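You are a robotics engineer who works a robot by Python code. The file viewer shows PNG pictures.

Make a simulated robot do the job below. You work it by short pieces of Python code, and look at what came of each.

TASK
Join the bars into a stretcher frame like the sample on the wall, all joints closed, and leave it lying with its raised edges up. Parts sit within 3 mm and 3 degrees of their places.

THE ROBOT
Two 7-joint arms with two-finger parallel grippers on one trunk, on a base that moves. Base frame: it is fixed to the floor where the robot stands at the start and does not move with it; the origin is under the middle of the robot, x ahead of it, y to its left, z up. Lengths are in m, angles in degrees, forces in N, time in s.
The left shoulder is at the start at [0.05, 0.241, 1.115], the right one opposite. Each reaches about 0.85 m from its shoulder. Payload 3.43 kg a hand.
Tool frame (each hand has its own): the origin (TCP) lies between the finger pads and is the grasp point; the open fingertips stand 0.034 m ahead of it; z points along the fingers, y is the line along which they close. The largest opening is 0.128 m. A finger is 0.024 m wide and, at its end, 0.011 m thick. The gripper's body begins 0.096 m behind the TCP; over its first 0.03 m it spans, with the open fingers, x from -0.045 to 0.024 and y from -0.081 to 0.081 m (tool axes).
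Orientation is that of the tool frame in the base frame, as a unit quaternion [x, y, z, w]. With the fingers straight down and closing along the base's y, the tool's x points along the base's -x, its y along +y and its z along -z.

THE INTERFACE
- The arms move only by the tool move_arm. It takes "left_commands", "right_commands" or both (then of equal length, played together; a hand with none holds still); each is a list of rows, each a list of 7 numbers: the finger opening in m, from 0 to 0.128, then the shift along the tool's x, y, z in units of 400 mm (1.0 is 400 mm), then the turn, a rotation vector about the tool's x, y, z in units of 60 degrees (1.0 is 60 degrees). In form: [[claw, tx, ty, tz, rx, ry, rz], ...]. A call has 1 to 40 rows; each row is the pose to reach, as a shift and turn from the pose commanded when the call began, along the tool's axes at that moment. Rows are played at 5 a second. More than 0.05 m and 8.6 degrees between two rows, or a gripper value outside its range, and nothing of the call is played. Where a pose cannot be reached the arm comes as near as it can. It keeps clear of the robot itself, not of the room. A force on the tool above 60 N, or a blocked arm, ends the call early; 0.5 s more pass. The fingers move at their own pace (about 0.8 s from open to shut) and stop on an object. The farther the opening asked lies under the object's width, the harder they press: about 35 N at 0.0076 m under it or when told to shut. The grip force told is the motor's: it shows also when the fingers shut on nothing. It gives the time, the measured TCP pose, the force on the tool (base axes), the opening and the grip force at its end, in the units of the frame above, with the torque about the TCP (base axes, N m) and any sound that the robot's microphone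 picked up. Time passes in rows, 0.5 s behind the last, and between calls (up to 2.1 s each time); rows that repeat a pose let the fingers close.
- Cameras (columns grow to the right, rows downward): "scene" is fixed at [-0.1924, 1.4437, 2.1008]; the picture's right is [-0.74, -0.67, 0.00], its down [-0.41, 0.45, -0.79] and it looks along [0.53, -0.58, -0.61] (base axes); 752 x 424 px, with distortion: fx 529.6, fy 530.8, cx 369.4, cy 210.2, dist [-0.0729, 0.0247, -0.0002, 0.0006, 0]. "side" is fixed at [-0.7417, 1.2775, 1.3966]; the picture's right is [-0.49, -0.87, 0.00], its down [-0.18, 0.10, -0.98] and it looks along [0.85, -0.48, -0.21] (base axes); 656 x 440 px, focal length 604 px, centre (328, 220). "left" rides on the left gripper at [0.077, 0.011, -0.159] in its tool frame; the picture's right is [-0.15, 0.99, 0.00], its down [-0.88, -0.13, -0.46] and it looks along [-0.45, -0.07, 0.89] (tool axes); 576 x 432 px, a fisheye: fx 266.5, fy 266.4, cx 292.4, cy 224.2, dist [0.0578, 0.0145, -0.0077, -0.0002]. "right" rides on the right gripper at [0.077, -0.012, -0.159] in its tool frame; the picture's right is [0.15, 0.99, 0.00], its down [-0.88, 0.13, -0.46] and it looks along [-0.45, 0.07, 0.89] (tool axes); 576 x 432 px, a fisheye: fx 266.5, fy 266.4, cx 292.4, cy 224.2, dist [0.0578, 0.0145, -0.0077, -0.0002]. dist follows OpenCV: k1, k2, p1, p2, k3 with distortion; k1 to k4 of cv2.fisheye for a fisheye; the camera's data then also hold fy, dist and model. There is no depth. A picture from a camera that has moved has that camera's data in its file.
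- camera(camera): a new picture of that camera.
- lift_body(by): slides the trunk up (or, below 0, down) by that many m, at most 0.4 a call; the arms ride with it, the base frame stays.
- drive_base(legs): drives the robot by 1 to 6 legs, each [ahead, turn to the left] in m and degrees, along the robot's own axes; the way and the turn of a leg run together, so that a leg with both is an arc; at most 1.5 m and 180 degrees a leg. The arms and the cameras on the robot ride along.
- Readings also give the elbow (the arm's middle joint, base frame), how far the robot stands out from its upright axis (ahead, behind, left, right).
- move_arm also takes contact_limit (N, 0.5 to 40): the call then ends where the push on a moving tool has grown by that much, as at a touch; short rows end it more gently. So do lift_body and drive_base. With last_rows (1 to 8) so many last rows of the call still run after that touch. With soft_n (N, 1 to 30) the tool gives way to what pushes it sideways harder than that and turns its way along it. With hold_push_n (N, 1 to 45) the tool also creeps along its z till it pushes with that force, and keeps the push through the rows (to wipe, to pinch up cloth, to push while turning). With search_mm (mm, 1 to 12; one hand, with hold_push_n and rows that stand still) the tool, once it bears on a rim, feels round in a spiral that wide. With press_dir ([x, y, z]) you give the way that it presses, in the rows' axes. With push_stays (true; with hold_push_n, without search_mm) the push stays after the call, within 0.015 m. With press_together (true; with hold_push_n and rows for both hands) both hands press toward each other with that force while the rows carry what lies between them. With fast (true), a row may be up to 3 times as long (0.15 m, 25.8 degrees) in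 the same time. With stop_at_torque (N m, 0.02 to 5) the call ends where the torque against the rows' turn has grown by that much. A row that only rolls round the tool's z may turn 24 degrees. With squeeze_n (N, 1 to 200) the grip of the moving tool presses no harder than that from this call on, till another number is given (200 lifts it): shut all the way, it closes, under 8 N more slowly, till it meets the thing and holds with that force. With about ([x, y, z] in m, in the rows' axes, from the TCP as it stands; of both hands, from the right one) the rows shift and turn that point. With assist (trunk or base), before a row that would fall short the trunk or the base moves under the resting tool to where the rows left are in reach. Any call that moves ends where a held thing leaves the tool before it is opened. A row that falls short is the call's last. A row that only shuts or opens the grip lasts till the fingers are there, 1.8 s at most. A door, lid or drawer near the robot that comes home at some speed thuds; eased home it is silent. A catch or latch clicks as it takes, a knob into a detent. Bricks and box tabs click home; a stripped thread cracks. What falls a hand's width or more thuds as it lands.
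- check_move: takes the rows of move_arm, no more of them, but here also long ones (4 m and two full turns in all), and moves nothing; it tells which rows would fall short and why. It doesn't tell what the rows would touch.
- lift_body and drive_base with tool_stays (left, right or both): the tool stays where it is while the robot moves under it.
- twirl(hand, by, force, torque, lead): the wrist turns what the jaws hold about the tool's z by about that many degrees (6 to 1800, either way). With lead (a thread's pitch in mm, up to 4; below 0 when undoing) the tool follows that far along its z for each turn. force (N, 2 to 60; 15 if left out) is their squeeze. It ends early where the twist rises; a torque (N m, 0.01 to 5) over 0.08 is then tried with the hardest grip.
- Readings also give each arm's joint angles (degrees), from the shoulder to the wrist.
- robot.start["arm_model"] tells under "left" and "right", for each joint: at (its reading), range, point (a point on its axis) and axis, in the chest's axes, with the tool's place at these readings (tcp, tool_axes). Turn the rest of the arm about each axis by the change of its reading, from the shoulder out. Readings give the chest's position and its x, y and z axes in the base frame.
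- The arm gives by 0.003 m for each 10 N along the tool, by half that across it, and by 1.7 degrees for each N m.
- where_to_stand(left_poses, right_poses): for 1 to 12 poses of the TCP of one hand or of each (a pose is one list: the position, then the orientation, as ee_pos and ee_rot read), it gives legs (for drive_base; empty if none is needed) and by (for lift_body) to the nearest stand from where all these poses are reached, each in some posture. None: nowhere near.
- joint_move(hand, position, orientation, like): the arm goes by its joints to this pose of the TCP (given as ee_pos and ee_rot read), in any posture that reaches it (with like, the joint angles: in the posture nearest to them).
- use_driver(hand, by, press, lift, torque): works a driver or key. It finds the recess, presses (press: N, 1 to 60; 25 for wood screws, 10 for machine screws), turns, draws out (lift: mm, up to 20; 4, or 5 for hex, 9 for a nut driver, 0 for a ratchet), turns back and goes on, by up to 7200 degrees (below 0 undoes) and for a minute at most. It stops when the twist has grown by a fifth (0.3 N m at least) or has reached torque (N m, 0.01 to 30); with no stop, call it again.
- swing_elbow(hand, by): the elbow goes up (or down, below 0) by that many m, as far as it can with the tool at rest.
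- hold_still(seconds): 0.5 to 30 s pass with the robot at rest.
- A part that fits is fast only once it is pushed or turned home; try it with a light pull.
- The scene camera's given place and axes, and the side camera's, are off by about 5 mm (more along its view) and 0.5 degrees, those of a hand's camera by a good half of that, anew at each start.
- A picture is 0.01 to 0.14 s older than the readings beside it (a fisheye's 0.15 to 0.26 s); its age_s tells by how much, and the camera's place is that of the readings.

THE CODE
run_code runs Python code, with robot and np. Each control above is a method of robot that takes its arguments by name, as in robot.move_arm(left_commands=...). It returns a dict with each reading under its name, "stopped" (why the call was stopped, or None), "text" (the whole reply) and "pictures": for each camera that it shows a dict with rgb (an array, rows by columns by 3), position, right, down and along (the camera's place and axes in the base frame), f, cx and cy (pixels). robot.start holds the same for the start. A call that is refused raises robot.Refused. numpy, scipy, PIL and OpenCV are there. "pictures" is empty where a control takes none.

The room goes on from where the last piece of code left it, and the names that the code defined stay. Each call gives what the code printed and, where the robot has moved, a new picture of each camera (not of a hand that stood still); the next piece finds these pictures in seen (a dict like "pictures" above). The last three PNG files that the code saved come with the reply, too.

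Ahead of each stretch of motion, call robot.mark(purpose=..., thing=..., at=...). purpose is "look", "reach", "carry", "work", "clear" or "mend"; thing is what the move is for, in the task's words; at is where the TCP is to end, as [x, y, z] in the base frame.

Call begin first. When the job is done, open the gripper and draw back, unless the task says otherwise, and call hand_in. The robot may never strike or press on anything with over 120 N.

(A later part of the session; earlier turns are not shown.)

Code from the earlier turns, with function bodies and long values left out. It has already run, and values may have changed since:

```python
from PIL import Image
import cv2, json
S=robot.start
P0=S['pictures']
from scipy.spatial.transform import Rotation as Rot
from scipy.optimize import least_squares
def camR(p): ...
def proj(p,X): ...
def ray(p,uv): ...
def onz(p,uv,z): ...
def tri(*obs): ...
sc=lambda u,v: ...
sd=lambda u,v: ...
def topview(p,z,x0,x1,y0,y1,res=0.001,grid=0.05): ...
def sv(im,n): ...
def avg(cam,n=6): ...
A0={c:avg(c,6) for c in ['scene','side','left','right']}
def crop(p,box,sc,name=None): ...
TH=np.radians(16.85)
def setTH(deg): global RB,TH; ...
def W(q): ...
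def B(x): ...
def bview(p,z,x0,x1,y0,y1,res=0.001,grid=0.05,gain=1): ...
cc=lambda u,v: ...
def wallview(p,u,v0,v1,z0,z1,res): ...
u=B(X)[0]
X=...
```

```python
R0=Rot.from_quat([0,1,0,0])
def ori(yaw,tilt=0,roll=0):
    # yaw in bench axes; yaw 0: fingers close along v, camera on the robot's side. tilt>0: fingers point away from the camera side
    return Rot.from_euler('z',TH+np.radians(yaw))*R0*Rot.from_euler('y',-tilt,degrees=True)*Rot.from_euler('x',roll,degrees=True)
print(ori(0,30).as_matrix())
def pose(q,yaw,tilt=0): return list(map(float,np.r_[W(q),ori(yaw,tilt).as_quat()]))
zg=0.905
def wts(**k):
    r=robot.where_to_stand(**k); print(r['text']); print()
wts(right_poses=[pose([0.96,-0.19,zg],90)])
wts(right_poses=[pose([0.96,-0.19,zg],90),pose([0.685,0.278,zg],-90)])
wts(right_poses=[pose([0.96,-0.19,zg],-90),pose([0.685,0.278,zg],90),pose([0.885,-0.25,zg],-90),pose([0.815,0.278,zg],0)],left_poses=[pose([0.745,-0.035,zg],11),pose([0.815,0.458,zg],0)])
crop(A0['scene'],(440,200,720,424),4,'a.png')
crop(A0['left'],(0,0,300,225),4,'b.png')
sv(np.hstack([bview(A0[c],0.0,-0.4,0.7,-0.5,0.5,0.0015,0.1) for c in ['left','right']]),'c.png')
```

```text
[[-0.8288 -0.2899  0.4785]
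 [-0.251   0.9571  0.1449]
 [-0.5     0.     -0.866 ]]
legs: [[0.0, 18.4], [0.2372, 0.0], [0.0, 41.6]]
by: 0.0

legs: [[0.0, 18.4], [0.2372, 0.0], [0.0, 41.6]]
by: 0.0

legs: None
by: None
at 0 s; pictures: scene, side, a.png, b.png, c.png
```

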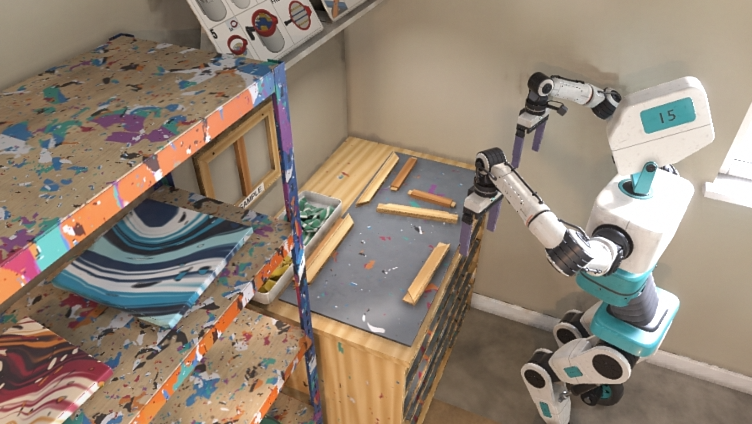

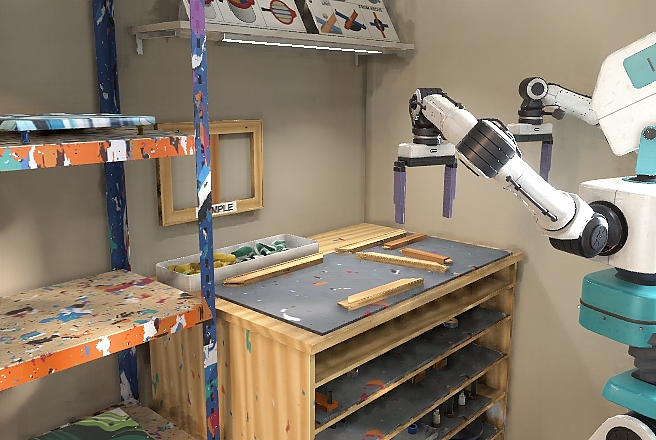

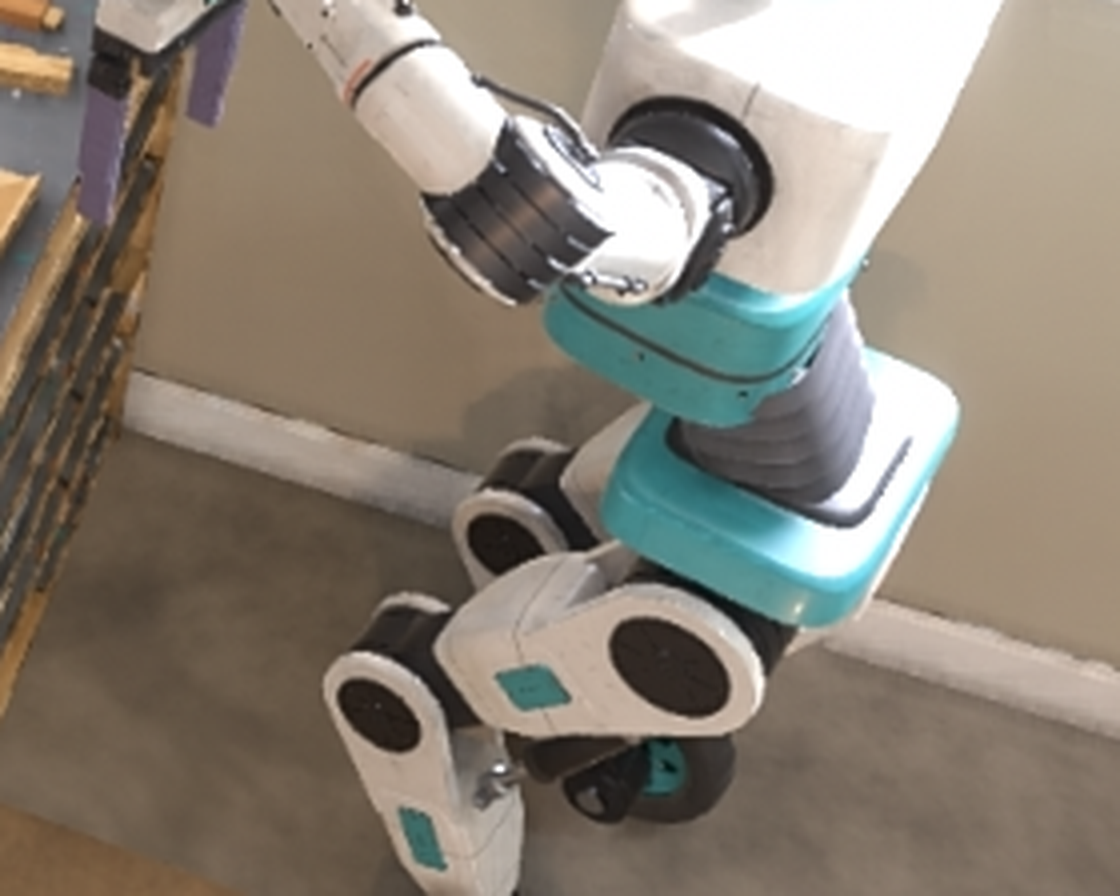

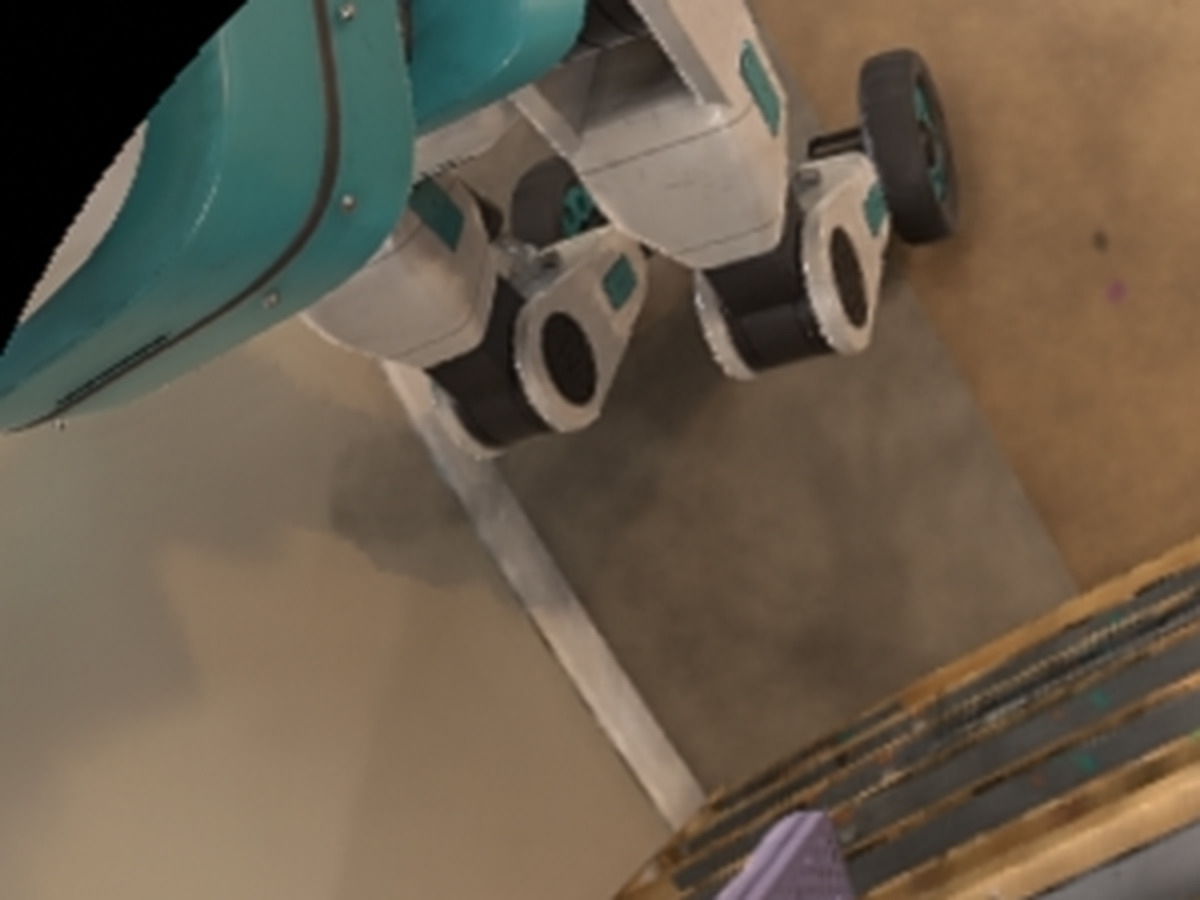

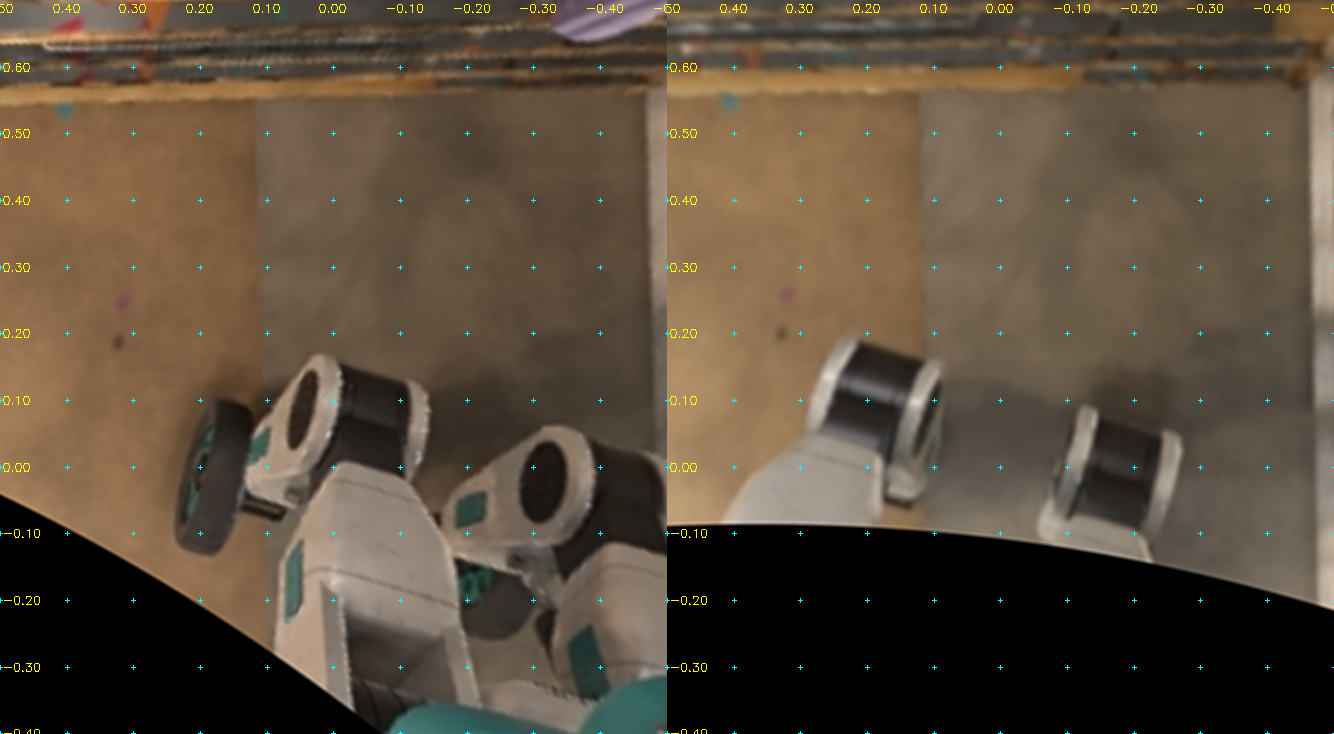

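```python
L,Rr=A0['left'],A0['right']
def pix(p,u,v,z=0): return proj(p,W([u,v,z]))
print('knee L outer',tri((L,pix(L,0.168,0.015)),(Rr,pix(Rr,0.193,0.228))))
print('knee R inner',tri((L,pix(L,0.062,-0.335)),(Rr,pix(Rr,0.092,-0.13))))
print('knee hub',tri((L,(848/4,275/4)),(A0['scene'],(440+379/4,200+714/4))))
print('knee hub R',tri((L,(568/4,356/4)),(A0['scene'],(440+503/4,200+545/4))))
# bench front
print('top corner',B(tri((A0['scene'],(409.5,363)),(A0['side'],(311,346)))[0]))
print('top far corner',B(onz(A0['side'],(522.5,252.5),0.864)))
# rack post (vertical): bearing from both cameras
def bearing(p,uv): d=B(ray(p,uv)); return B(p['position'])[:2],d[:2]/np.linalg.norm(d[:2])
def cross(a,b):
    t=np.linalg.solve(np.c_[a[1],-b[1]],b[0]-a[0]); return a[0]+t[0]*a[1]
print('post',cross(bearing(A0['scene'],(297,250)),bearing(A0['side'],(205,250))))
print('carcass corner',cross(bearing(A0['scene'],(405,400)),bearing(A0['side'],(312,400))))
# trunk front, from the side picture
for uv in [(580,300),(603,385),(580,190),(592,100)]:
    d=ray(A0['side'],uv); o=A0['side']['position']
    print([ (o+d*(y-o[1])/d[1]) for y in (0.08,0.15)])
crop(A0['side'],(480,150,656,440),3,'a.png')
T=-20
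wts(right_poses=[pose([0.96,-0.145,zg],-90,-12),pose([0.685,0.233,zg],90,-12),pose([0.885,-0.26,zg],90,T),pose([0.815,0.278,zg],180,T),pose([0.815,0.458,zg],180,T),pose([0.745,-0.035,zg],191,T),pose([0.597,0.233,zg],90,T),pose([0.76,0.098,zg],180,T)])
```

```text
knee L outer (array([0.193 , 0.1762, 0.4133]), [array([0.2, 0.5]), array([ 0. , -0.6])])
knee R inner (array([ 0.1934, -0.0806,  0.398 ]), [array([0.5, 0.9]), array([-0. , -1.1])])
knee hub (array([0.1291, 0.1793, 0.4093]), [array([-0.4, -0.4]), array([-0.5,  0. ])])
knee hub R (array([ 0.1308, -0.0744,  0.4172]), [array([-0.5, -0.2]), array([-0.4,  0.1])])
top corner [0.5211 0.5814 0.8599]
top far corner [ 0.5365 -0.4309  0.864 ]
post [0.8081 0.6466]
carcass corner [0.5245 0.5795]
[array([0.1505, 0.08  , 0.9076]), array([0.0984, 0.15  , 0.9362])]
[array([0.0684, 0.08  , 0.7246]), array([0.0211, 0.15  , 0.7638])]
[array([0.1775, 0.08  , 1.1689]), array([0.1238, 0.15  , 1.1822])]
[array([0.1671, 0.08  , 1.3747]), array([0.1139, 0.15  , 1.376 ])]
legs: [[0.0, 18.4], [0.2372, 0.0], [0.0, 71.6]]
by: -0.2
at 0 s; pictures: scene, side, a.png
```

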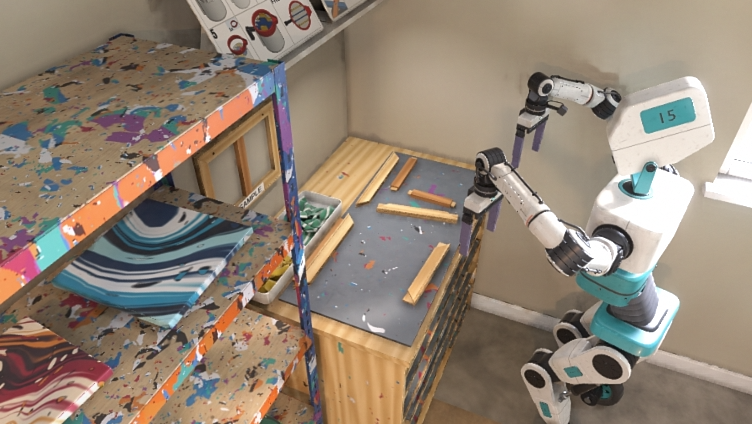

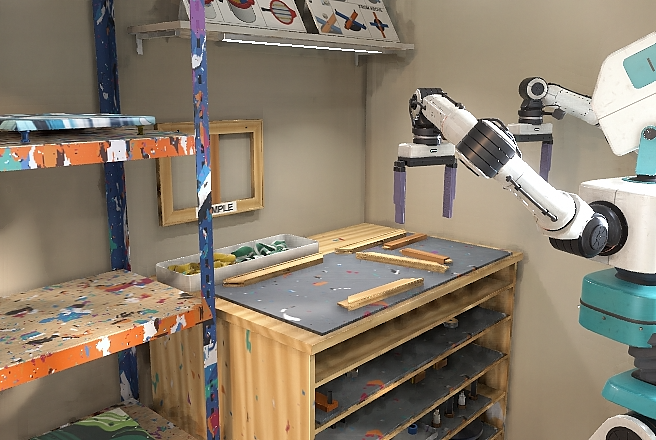

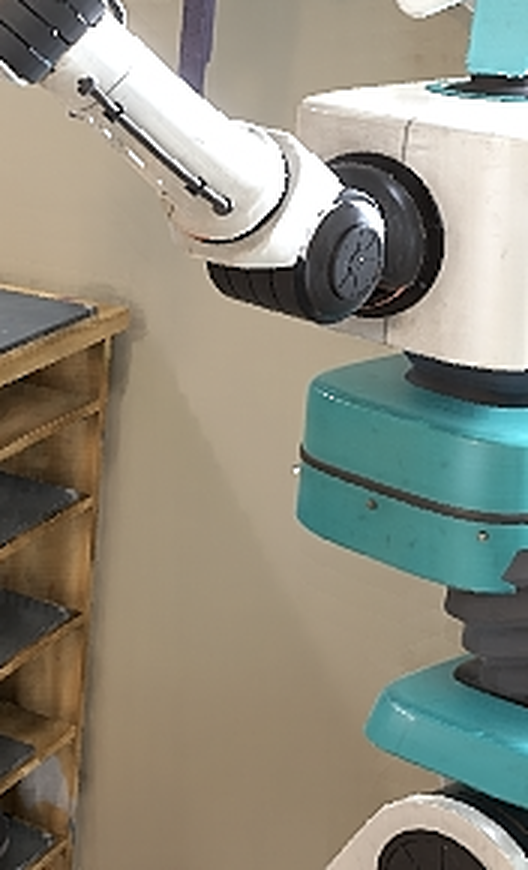

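```python
AM=S['arm_model']
def fk(h,q):
    m=AM[h]; R=np.eye(3); t=np.zeros(3); pts=[]
    for i in range(7):
        a=np.array(m['axis'][i]); a/=np.linalg.norm(a); p=np.array(m['point'][i])
        pts.append(R@p+t)
        Ri=cv2.Rodrigues(a*np.radians(q[i]-m['at'][i]))[0]
        t=R@(p-Ri@p)+t; R=R@Ri
    return R@np.array(m['tcp'])+t, R@np.array(m['tool_axes']).T, np.array(pts)
def ik(h,pos,Rm,q0,w=0.0003):
    rg=np.array(AM[h]['range']); mid=rg.mean(1); half=(rg[:,1]-rg[:,0])/2
    def f(q):
        p,R,_=fk(h,q)
        return np.r_[p-pos,0.3*cv2.Rodrigues(R@Rm.T)[0].ravel(),w*((q-mid)/half)**3*3,w*(q-q0)/100]
    s=least_squares(f,np.clip(q0,rg[:,0]+1.1,rg[:,1]-1.1),bounds=(rg[:,0]+1,rg[:,1]-1),x_scale=50,max_nfev=60)
    return s.x,np.linalg.norm(s.fun[:6])
def tochest(stand,q,Ro):
    u,v,hd,z=stand; Rc=Rot.from_euler('z',TH+np.radians(hd)).as_matrix()
    return Rc.T@(W(q)-W([u,v,z])), Rc.T@Ro.as_matrix(), Rc
seq=[('E pick',[0.885,-0.26,zg],90,T),('E pl',[0.79,0.278,zg],180,T),('D pick',[0.745,-0.035,zg],191,T),('D pl',[0.815,0.458,zg],180,T),('C pick',[0.597,0.233,zg],90,T),('C up',[0.597,0.233,zg+0.08],90,T),('C pl',[0.77,0.098,zg],180,T),('B pick',[0.96,-0.145,zg],-90,-10),('B pl',[0.635,0.233,zg],90,-10),('B up',[0.635,0.233,zg+0.08],90,-10)]
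def sim(stand,seq):
    q=np.array(AM['right']['at']); 
    Rc=Rot.from_euler('z',np.radians(stand[2])).as_matrix()
    cur=np.r_[Rc@np.array(AM['right']['tcp'])+[stand[0],stand[1],stand[3]],stand[2],0]
    for n,p,y,t in seq:
        tg=np.r_[p,y,t]; em=0
        for s in np.linspace(0,1,6)[1:]:
            c=cur+(tg-cur)*s
            a,b,_=tochest(stand,c[:3],ori(c[3],c[4])); q,e=ik('right',a,b,q); em=max(em,e)
        cur=tg
        print(n,np.round(q),round(e,4),round(em,4),'elbow',Rc@fk('right',q)[2][3]+[stand[0],stand[1],stand[3]])
for st in [(0.24,0.16,34,1.115),(0.245,0.165,34,1.19)]:
    print(st); sim(st,seq)
```

```text
(0.24, 0.16, 34, 1.115)
E pick [ 112.   92. -108.   79.   70. -100.  -72.] 0.0 0.0 elbow [ 0.597  -0.2646  1.1116]
E pl [  99.   39. -100.  103.   76.  -87.  -82.] 0.0 0.0 elbow [ 0.7244 -0.0212  1.1532]
D pick [  64.  112.  -67.  139.   79.  -70. -125.] 0.0 0.0 elbow [ 0.509  -0.3041  1.1656]
D pl [ 93.   3. -95.  51.  76. -86. -97.] 0.0 0.0 elbow [0.6718 0.1638 1.1316]
C pick [ 109.   25. -109.  112.  111.  -92.   25.] 0.0 0.0 elbow [0.7085 0.0451 1.2035]
C up [ 120.   26. -106.  110.  122.  -98.   22.] 0.0 0.0 elbow [0.6907 0.0318 1.2538]
C pl [100.  75. -98. 130.  73. -89. -91.] 0.0 0.0 elbow [ 0.662  -0.2015  1.1287]
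B pick [ 99.  76. -98.  49. 101. -91.  98.] 0.0 0.0 elbow [ 0.66   -0.2042  1.1266]
B pl [ 105.   37. -103.  115.  103.  -91.   20.] 0.0 0.0 elbow [ 0.7203 -0.0115  1.1788]
B up [ 115.   36. -100.  112.  114.  -97.   18.] 0.0 0.0 elbow [ 0.707  -0.018   1.2243]
(0.245, 0.165, 34, 1.19)
E pick [  97.   92. -108.   78.   73.  -86.  -68.] 0.0 0.0 elbow [ 0.6011 -0.2602  1.1846]
E pl [ 86.  40. -97. 103.  65. -85. -80.] 0.0 0.0 elbow [ 0.7311 -0.0186  1.1714]
D pick [  65.  109.  -86.  138.   62.  -60. -119.] 0.0 0.0 elbow [ 0.5258 -0.2972  1.2264]
D pl [ 84.   4. -92.  53.  66. -83. -95.] 0.0 0.0 elbow [0.6784 0.1639 1.1562]
C pick [  96.   26. -108.  113.   99.  -91.   29.] 0.0 0.0 elbow [0.7248 0.0552 1.2123]
C up [ 109.   26. -107.  114.  112.  -93.   27.] 0.0 0.0 elbow [0.7144 0.0461 1.278 ]
C pl [ 76.  76. -89. 130.  59. -83. -89.] 0.0 0.0 elbow [ 0.6644 -0.199   1.1672]
B pick [ 104.   75. -124.   50.  117.  -76.   94.] 0.0 0.0 elbow [ 0.6665 -0.1974  1.2018]
B pl [  95.   37. -105.  116.   92.  -86.   23.] 0.0 0.0 elbow [ 0.7315 -0.0027  1.2053]
B up [ 108.   37. -105.  117.  105.  -89.   21.] 0.0 0.0 elbow [ 0.7227 -0.0098  1.2651]
at 0 s; pictures: none, as the robot has not moved
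```

```python
ST=S
def show(r,h='right'):
    global ST
    ST=r
    R=Rot.from_quat(r[h+'_ee_rot']); e=(Rot.from_euler('z',-TH)*R*R0.inv()).as_euler('ZYX',degrees=True)
    print('t',r['time_s'],'stop:',r['stopped'],'| pos',B(r[h+'_ee_pos']),'yaw,tilt,roll',np.round([e[0],-e[1],-e[2]],2),'| F',np.round(B(r[h+'_wrist_force']),1),'T',np.round(B(r[h+'_ft_torque']),2),'| w',r[h+'_width'],r[h+'_grasp_force'])
    print('   q',r[h+'_joint angles'],'elbow',B(r[h+'_elbow']),'chest',B(r['chest position']))
    for k in r:
        if k not in S: print('   ',k,r[k])
def mark(p,t,q): robot.mark(purpose=p,thing=t,at=[round(float(x),4) for x in W(q)])
mark('reach','cross brace',[0.62,0.385,1.226])
r=robot.lift_body(by=0.06); show(r)
r=robot.drive_base(legs=[[0.03,52],[0.258,0]]); show(r); print(r['text'])
```

```text
t 1.3 stop: None | pos [ 0.4133 -0.1542  1.2256] yaw,tilt,roll [-16.85   0.11  -0.23] | F [-0.4  0.5  0.5] T [-0.01  0.    0.01] | w 0.1279 0.0
   q [125.1, 9.4, -88.0, 67.8, 120.4, -109.1, 64.3] elbow [ 0.2074 -0.3467  1.3545] chest [-0.0013 -0.001   1.1751]
t 5.7 stop: None | pos [0.6076 0.3995 1.2263] yaw,tilt,roll [36.49  0.1   0.05] | F [ 0.4 -0.4  1.2] T [ 0.04 -0.02  0.01] | w 0.1279 0.0
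   q [125.1, 9.3, -87.9, 67.5, 120.4, -109.3, 64.2] elbow [0.6427 0.1209 1.3528] chest [0.2363 0.161  1.1747]
time_s: 5.7
left_ee_pos: [0.0584, 0.7389, 1.195]
left_ee_rot: [-0.448, 0.894, 0.0, 0.001]
left_wrist_force: [0.0, 0.0, 0.6]
left_ft_torque: [0.01, 0.01, -0.02]
left_width: 0.1281
left_grasp_force: 0.1
left_joint angles: [1.0, 123.7, 21.6, 100.1, 128.2, -102.6, 20.8]
left_elbow: [-0.1756, 0.5697, 1.3543]
right_ee_pos: [0.4657, 0.5585, 1.2263]
right_ee_rot: [-0.449, 0.894, 0.0, 0.001]
right_wrist_force: [0.5, -0.3, 1.2]
right_ft_torque: [0.04, -0.01, 0.01]
right_width: 0.1279
right_grasp_force: 0.0
right_joint angles: [125.1, 9.3, -87.9, 67.5, 120.4, -109.3, 64.2]
right_elbow: [0.5801, 0.302, 1.3528]
trunk travel left (down, up): [-0.346, 0.055]
robot x, y, heading: [0.1786, 0.2237, 53.2]
stands out: [0.484, 0.28, 0.566, 0.334]
chest position: [0.1795, 0.2226, 1.1747]
chest axes: [[0.5976, 0.8018, 0.0009], [-0.8018, 0.5976, 0.0], [-0.0005, -0.0007, 1.0]]
at 6 s; pictures: scene, right, left, side
```

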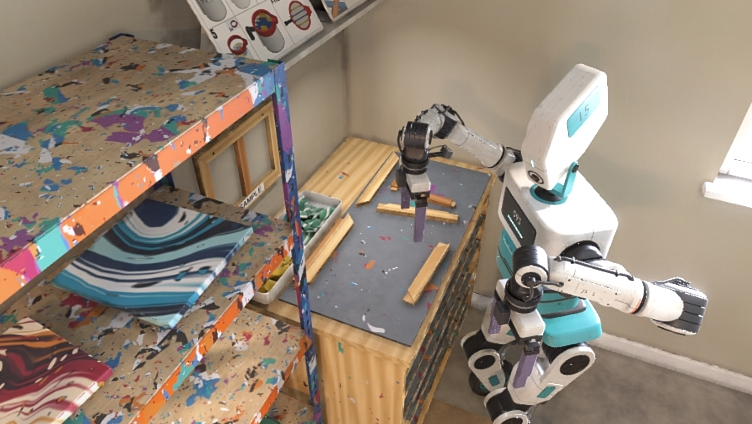

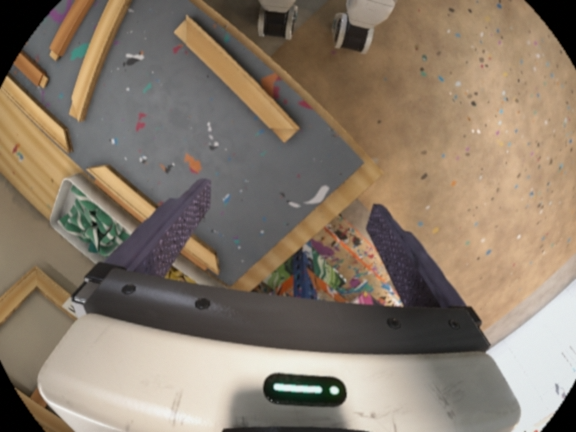

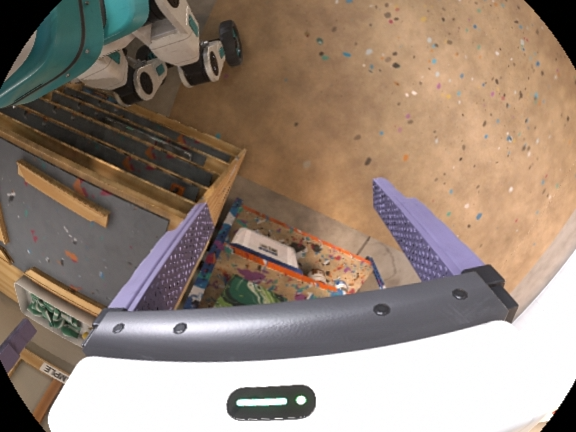

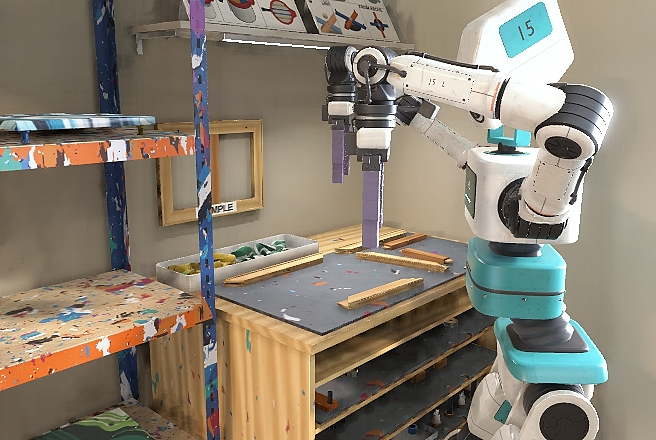

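```python
V={}
def snap(name,n=4):
    rs=[robot.camera(camera='right') for _ in range(n)]
    p=dict(rs[-1]['pictures']['right']); p['rgb']=np.mean([q['pictures']['right']['rgb'] for q in rs],0).round()
    rr=rs[-1] if 'right_ee_pos' in rs[-1] else ST
    p['tp']=np.array(rr['right_ee_pos']); p['tq']=np.array(rr['right_ee_rot']); p['w']=rr['right_width']
    V[name]=p; return p
p=dict(A0['right']); p['tp']=np.array(S['right_ee_pos']); p['tq']=np.array(S['right_ee_rot']); p['w']=0.128; V['s0']=p
print(robot.camera(camera='right')['text'])
p=snap('s1')
for n in V:
    q=V[n]; Rt=Rot.from_quat(q['tq']).as_matrix(); print(Rt.T@(q['position']-q['tp'])); print(camR(q)@Rt)
sv(bview(p,0.886,0.45,1.15,-0.45,0.65,0.0008,gain=1.3),'a.png')
sv(bview(p,0.886,0.88,1.05,0.03,0.53,0.0004,gain=1.3),'b.png')
from scipy.interpolate import PchipInterpolator
def cur(h='right',yawnear=90):
    R=Rot.from_quat(ST[h+'_ee_rot']); e=(Rot.from_euler('z',-TH)*R*R0.inv()).as_euler('ZYX',degrees=True)
    y=(e[0]-yawnear+180)%360-180+yawnear
    return np.r_[B(ST[h+'_ee_pos']),y,-e[1],-e[2],min(ST[h+'_width'],0.128)]
CMD=cur()
def torows(c0,cs):
    Rc=ori(*c0[3:6]); rows=[]
    for c in cs:
        rows.append([float(np.clip(c[6],0,0.128))]+[float(x) for x in np.r_[Rc.inv().apply(W(c[:3])-W(c0[:3]))/0.4,np.degrees((Rc.inv()*ori(*c[3:6])).as_rotvec())/60]])
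    return rows
def path(c0,wps,step=0.042,astep=7.5,nmin=2):
    P=np.array([c0]+[list(w) for w in wps],float)
    def cost(a,b): return max(np.linalg.norm(a[:3]-b[:3])/step,np.linalg.norm(a[3:6]-b[3:6])/astep,1e-6)
    s=np.r_[0,np.cumsum([cost(P[i],P[i+1])+1e-3 for i in range(len(P)-1)])]
    f=PchipInterpolator(s,P); ss=np.linspace(0,s[-1],300); Q=f(ss)
    d=np.r_[0,np.cumsum([cost(Q[i],Q[i+1]) for i in range(299)])]
    n=nmin
    while True:
        w=np.minimum(1,np.minimum(np.arange(1,n+1),np.arange(n,0,-1))/2.6)
        if w.sum()>=d[-1]: break
        n+=1
    return f(np.interp(np.cumsum(w)/w.sum()*d[-1],d,ss))
def chk(wps,**k):
    cs=path(CMD,wps,**k); print(len(cs),robot.check_move(right_commands=torows(CMD,cs))['text'])
def go(wps,step=0.042,astep=7.5,nmin=2,hold=0,**k):
    global CMD
    cs=list(path(CMD,wps,step,astep,nmin)); cs+= [cs[-1]]*hold
    r=robot.move_arm(right_commands=torows(CMD,cs),**k); show(r)
    if r['stopped']:
        g=cs[-1][6]; CMD=cur(yawnear=cs[-1][3]); CMD[6]=g
    else: CMD=np.array(cs[-1])
    return r
print(CMD)
chk([[0.80,0.05,1.08,72,-12,0,0.09],[0.885,-0.255,0.99,91,-20,0,0.06]])
```

```text
taken
[ 0.0776 -0.011  -0.158 ]
[[ 0.1451  0.9894  0.001 ]
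 [-0.8805  0.1295 -0.4561]
 [-0.4514  0.0653  0.8899]]
[ 0.0772 -0.0103 -0.1597]
[[ 0.1448  0.9895 -0.0008]
 [-0.8816  0.1286 -0.4542]
 [-0.4493  0.0664  0.8909]]
[ 0.6076  0.3995  1.2263 36.4851  0.1024  0.0514  0.1279]
20 every row is in reach
at 6 s; pictures: scene, side, a.png, b.png
```

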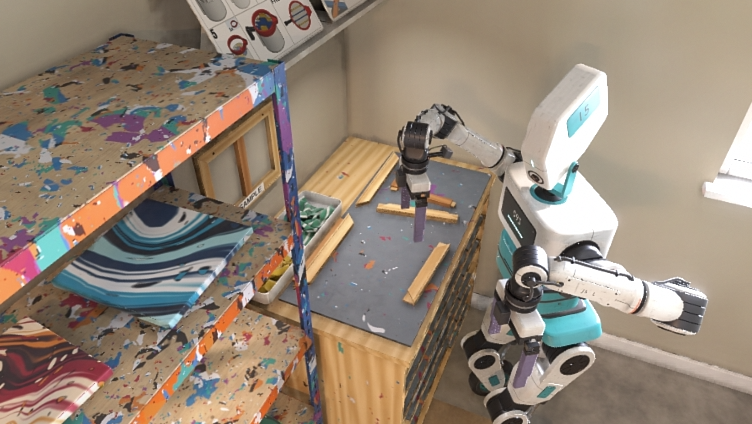

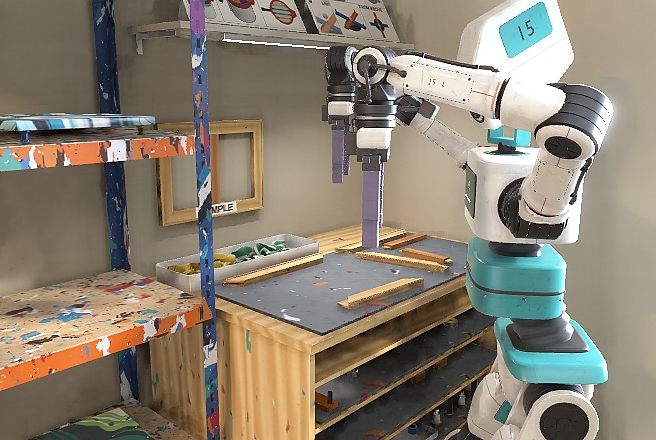

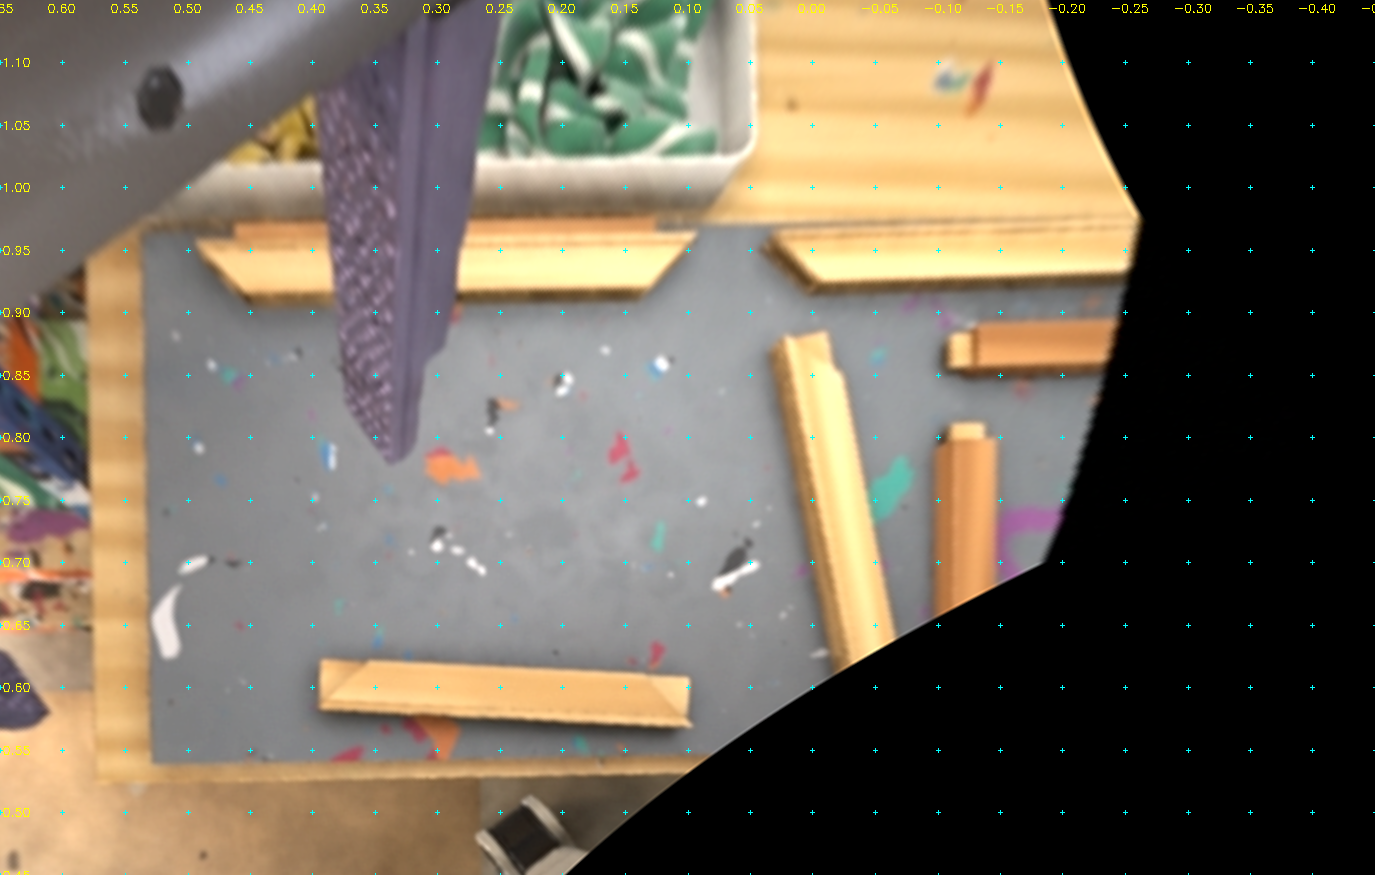

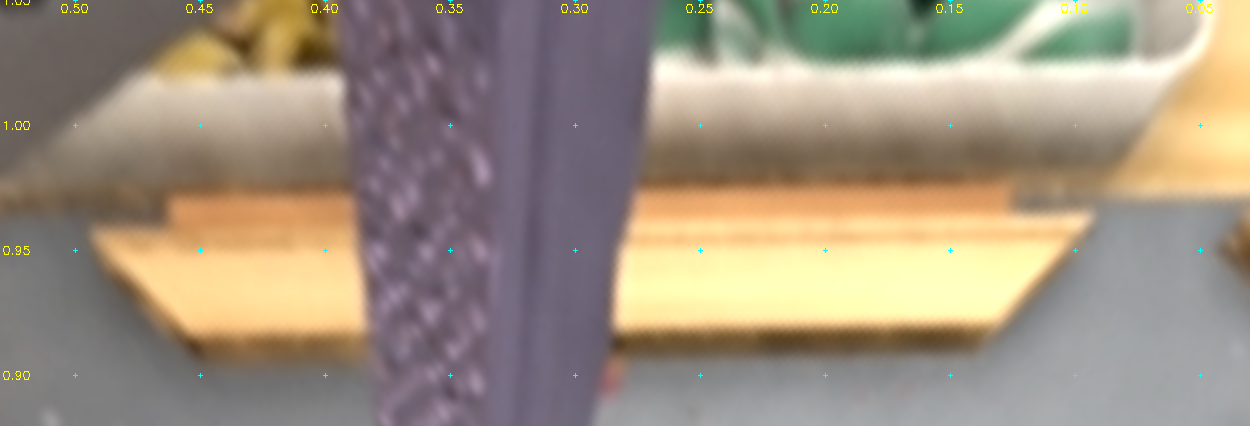

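```python
setTH(17.7); CMD=cur()
mark('reach','cross brace',[0.876,-0.256,0.907])
r=go([[0.79,-0.03,1.085,72,-13,0,0.085]]); snap('s2')
r=go([[0.876,-0.235,0.985,90.5,-20,0,0.062]]); snap('s3')
sv(bview(V['s2'],0.886,0.5,1.05,-0.45,0.35,0.0006),'a.png')
sv(bview(V['s3'],0.886,0.6,1.02,-0.45,0.05,0.0004),'b.png')
```

```text
t 8.8 stop: None | pos [ 0.7898 -0.0289  1.083 ] yaw,tilt,roll [ 71.98 -12.9   -0.05] | F [0.  0.  0.7] T [-0.02 -0.02  0.02] | w 0.0849 0.1
   q [149.0, 76.7, -132.1, 103.5, 102.1, -115.2, -13.6] elbow [ 0.6399 -0.2212  1.2428] chest [0.2406 0.1563 1.1749]
    right joints allow a turn about the tool's z of [180.0, -150.0]
t 9.9 stop: None | pos [ 0.8128 -0.0831  1.0575] yaw,tilt,roll [ 76.55 -14.71   0.02] | F [-0.8  0.1 -0.3] T [ 0.   -0.03  0.02] | w 0.0769 0.1
   q [160.7, 82.0, -146.8, 100.4, 93.2, -115.1, -28.2] elbow [ 0.6251 -0.2379  1.2202] chest [0.2407 0.1568 1.1747]
    right hand out of reach, approached as far as the arm can row 3 (row 3: joint 3, 6 at its end (1 is at the shoulder); short by 0.019 m and 2.0 degrees)
    right joints allow a turn about the tool's z of [200.0, -140.0]
at 10 s; pictures: scene, right, side, a.png, b.png
```

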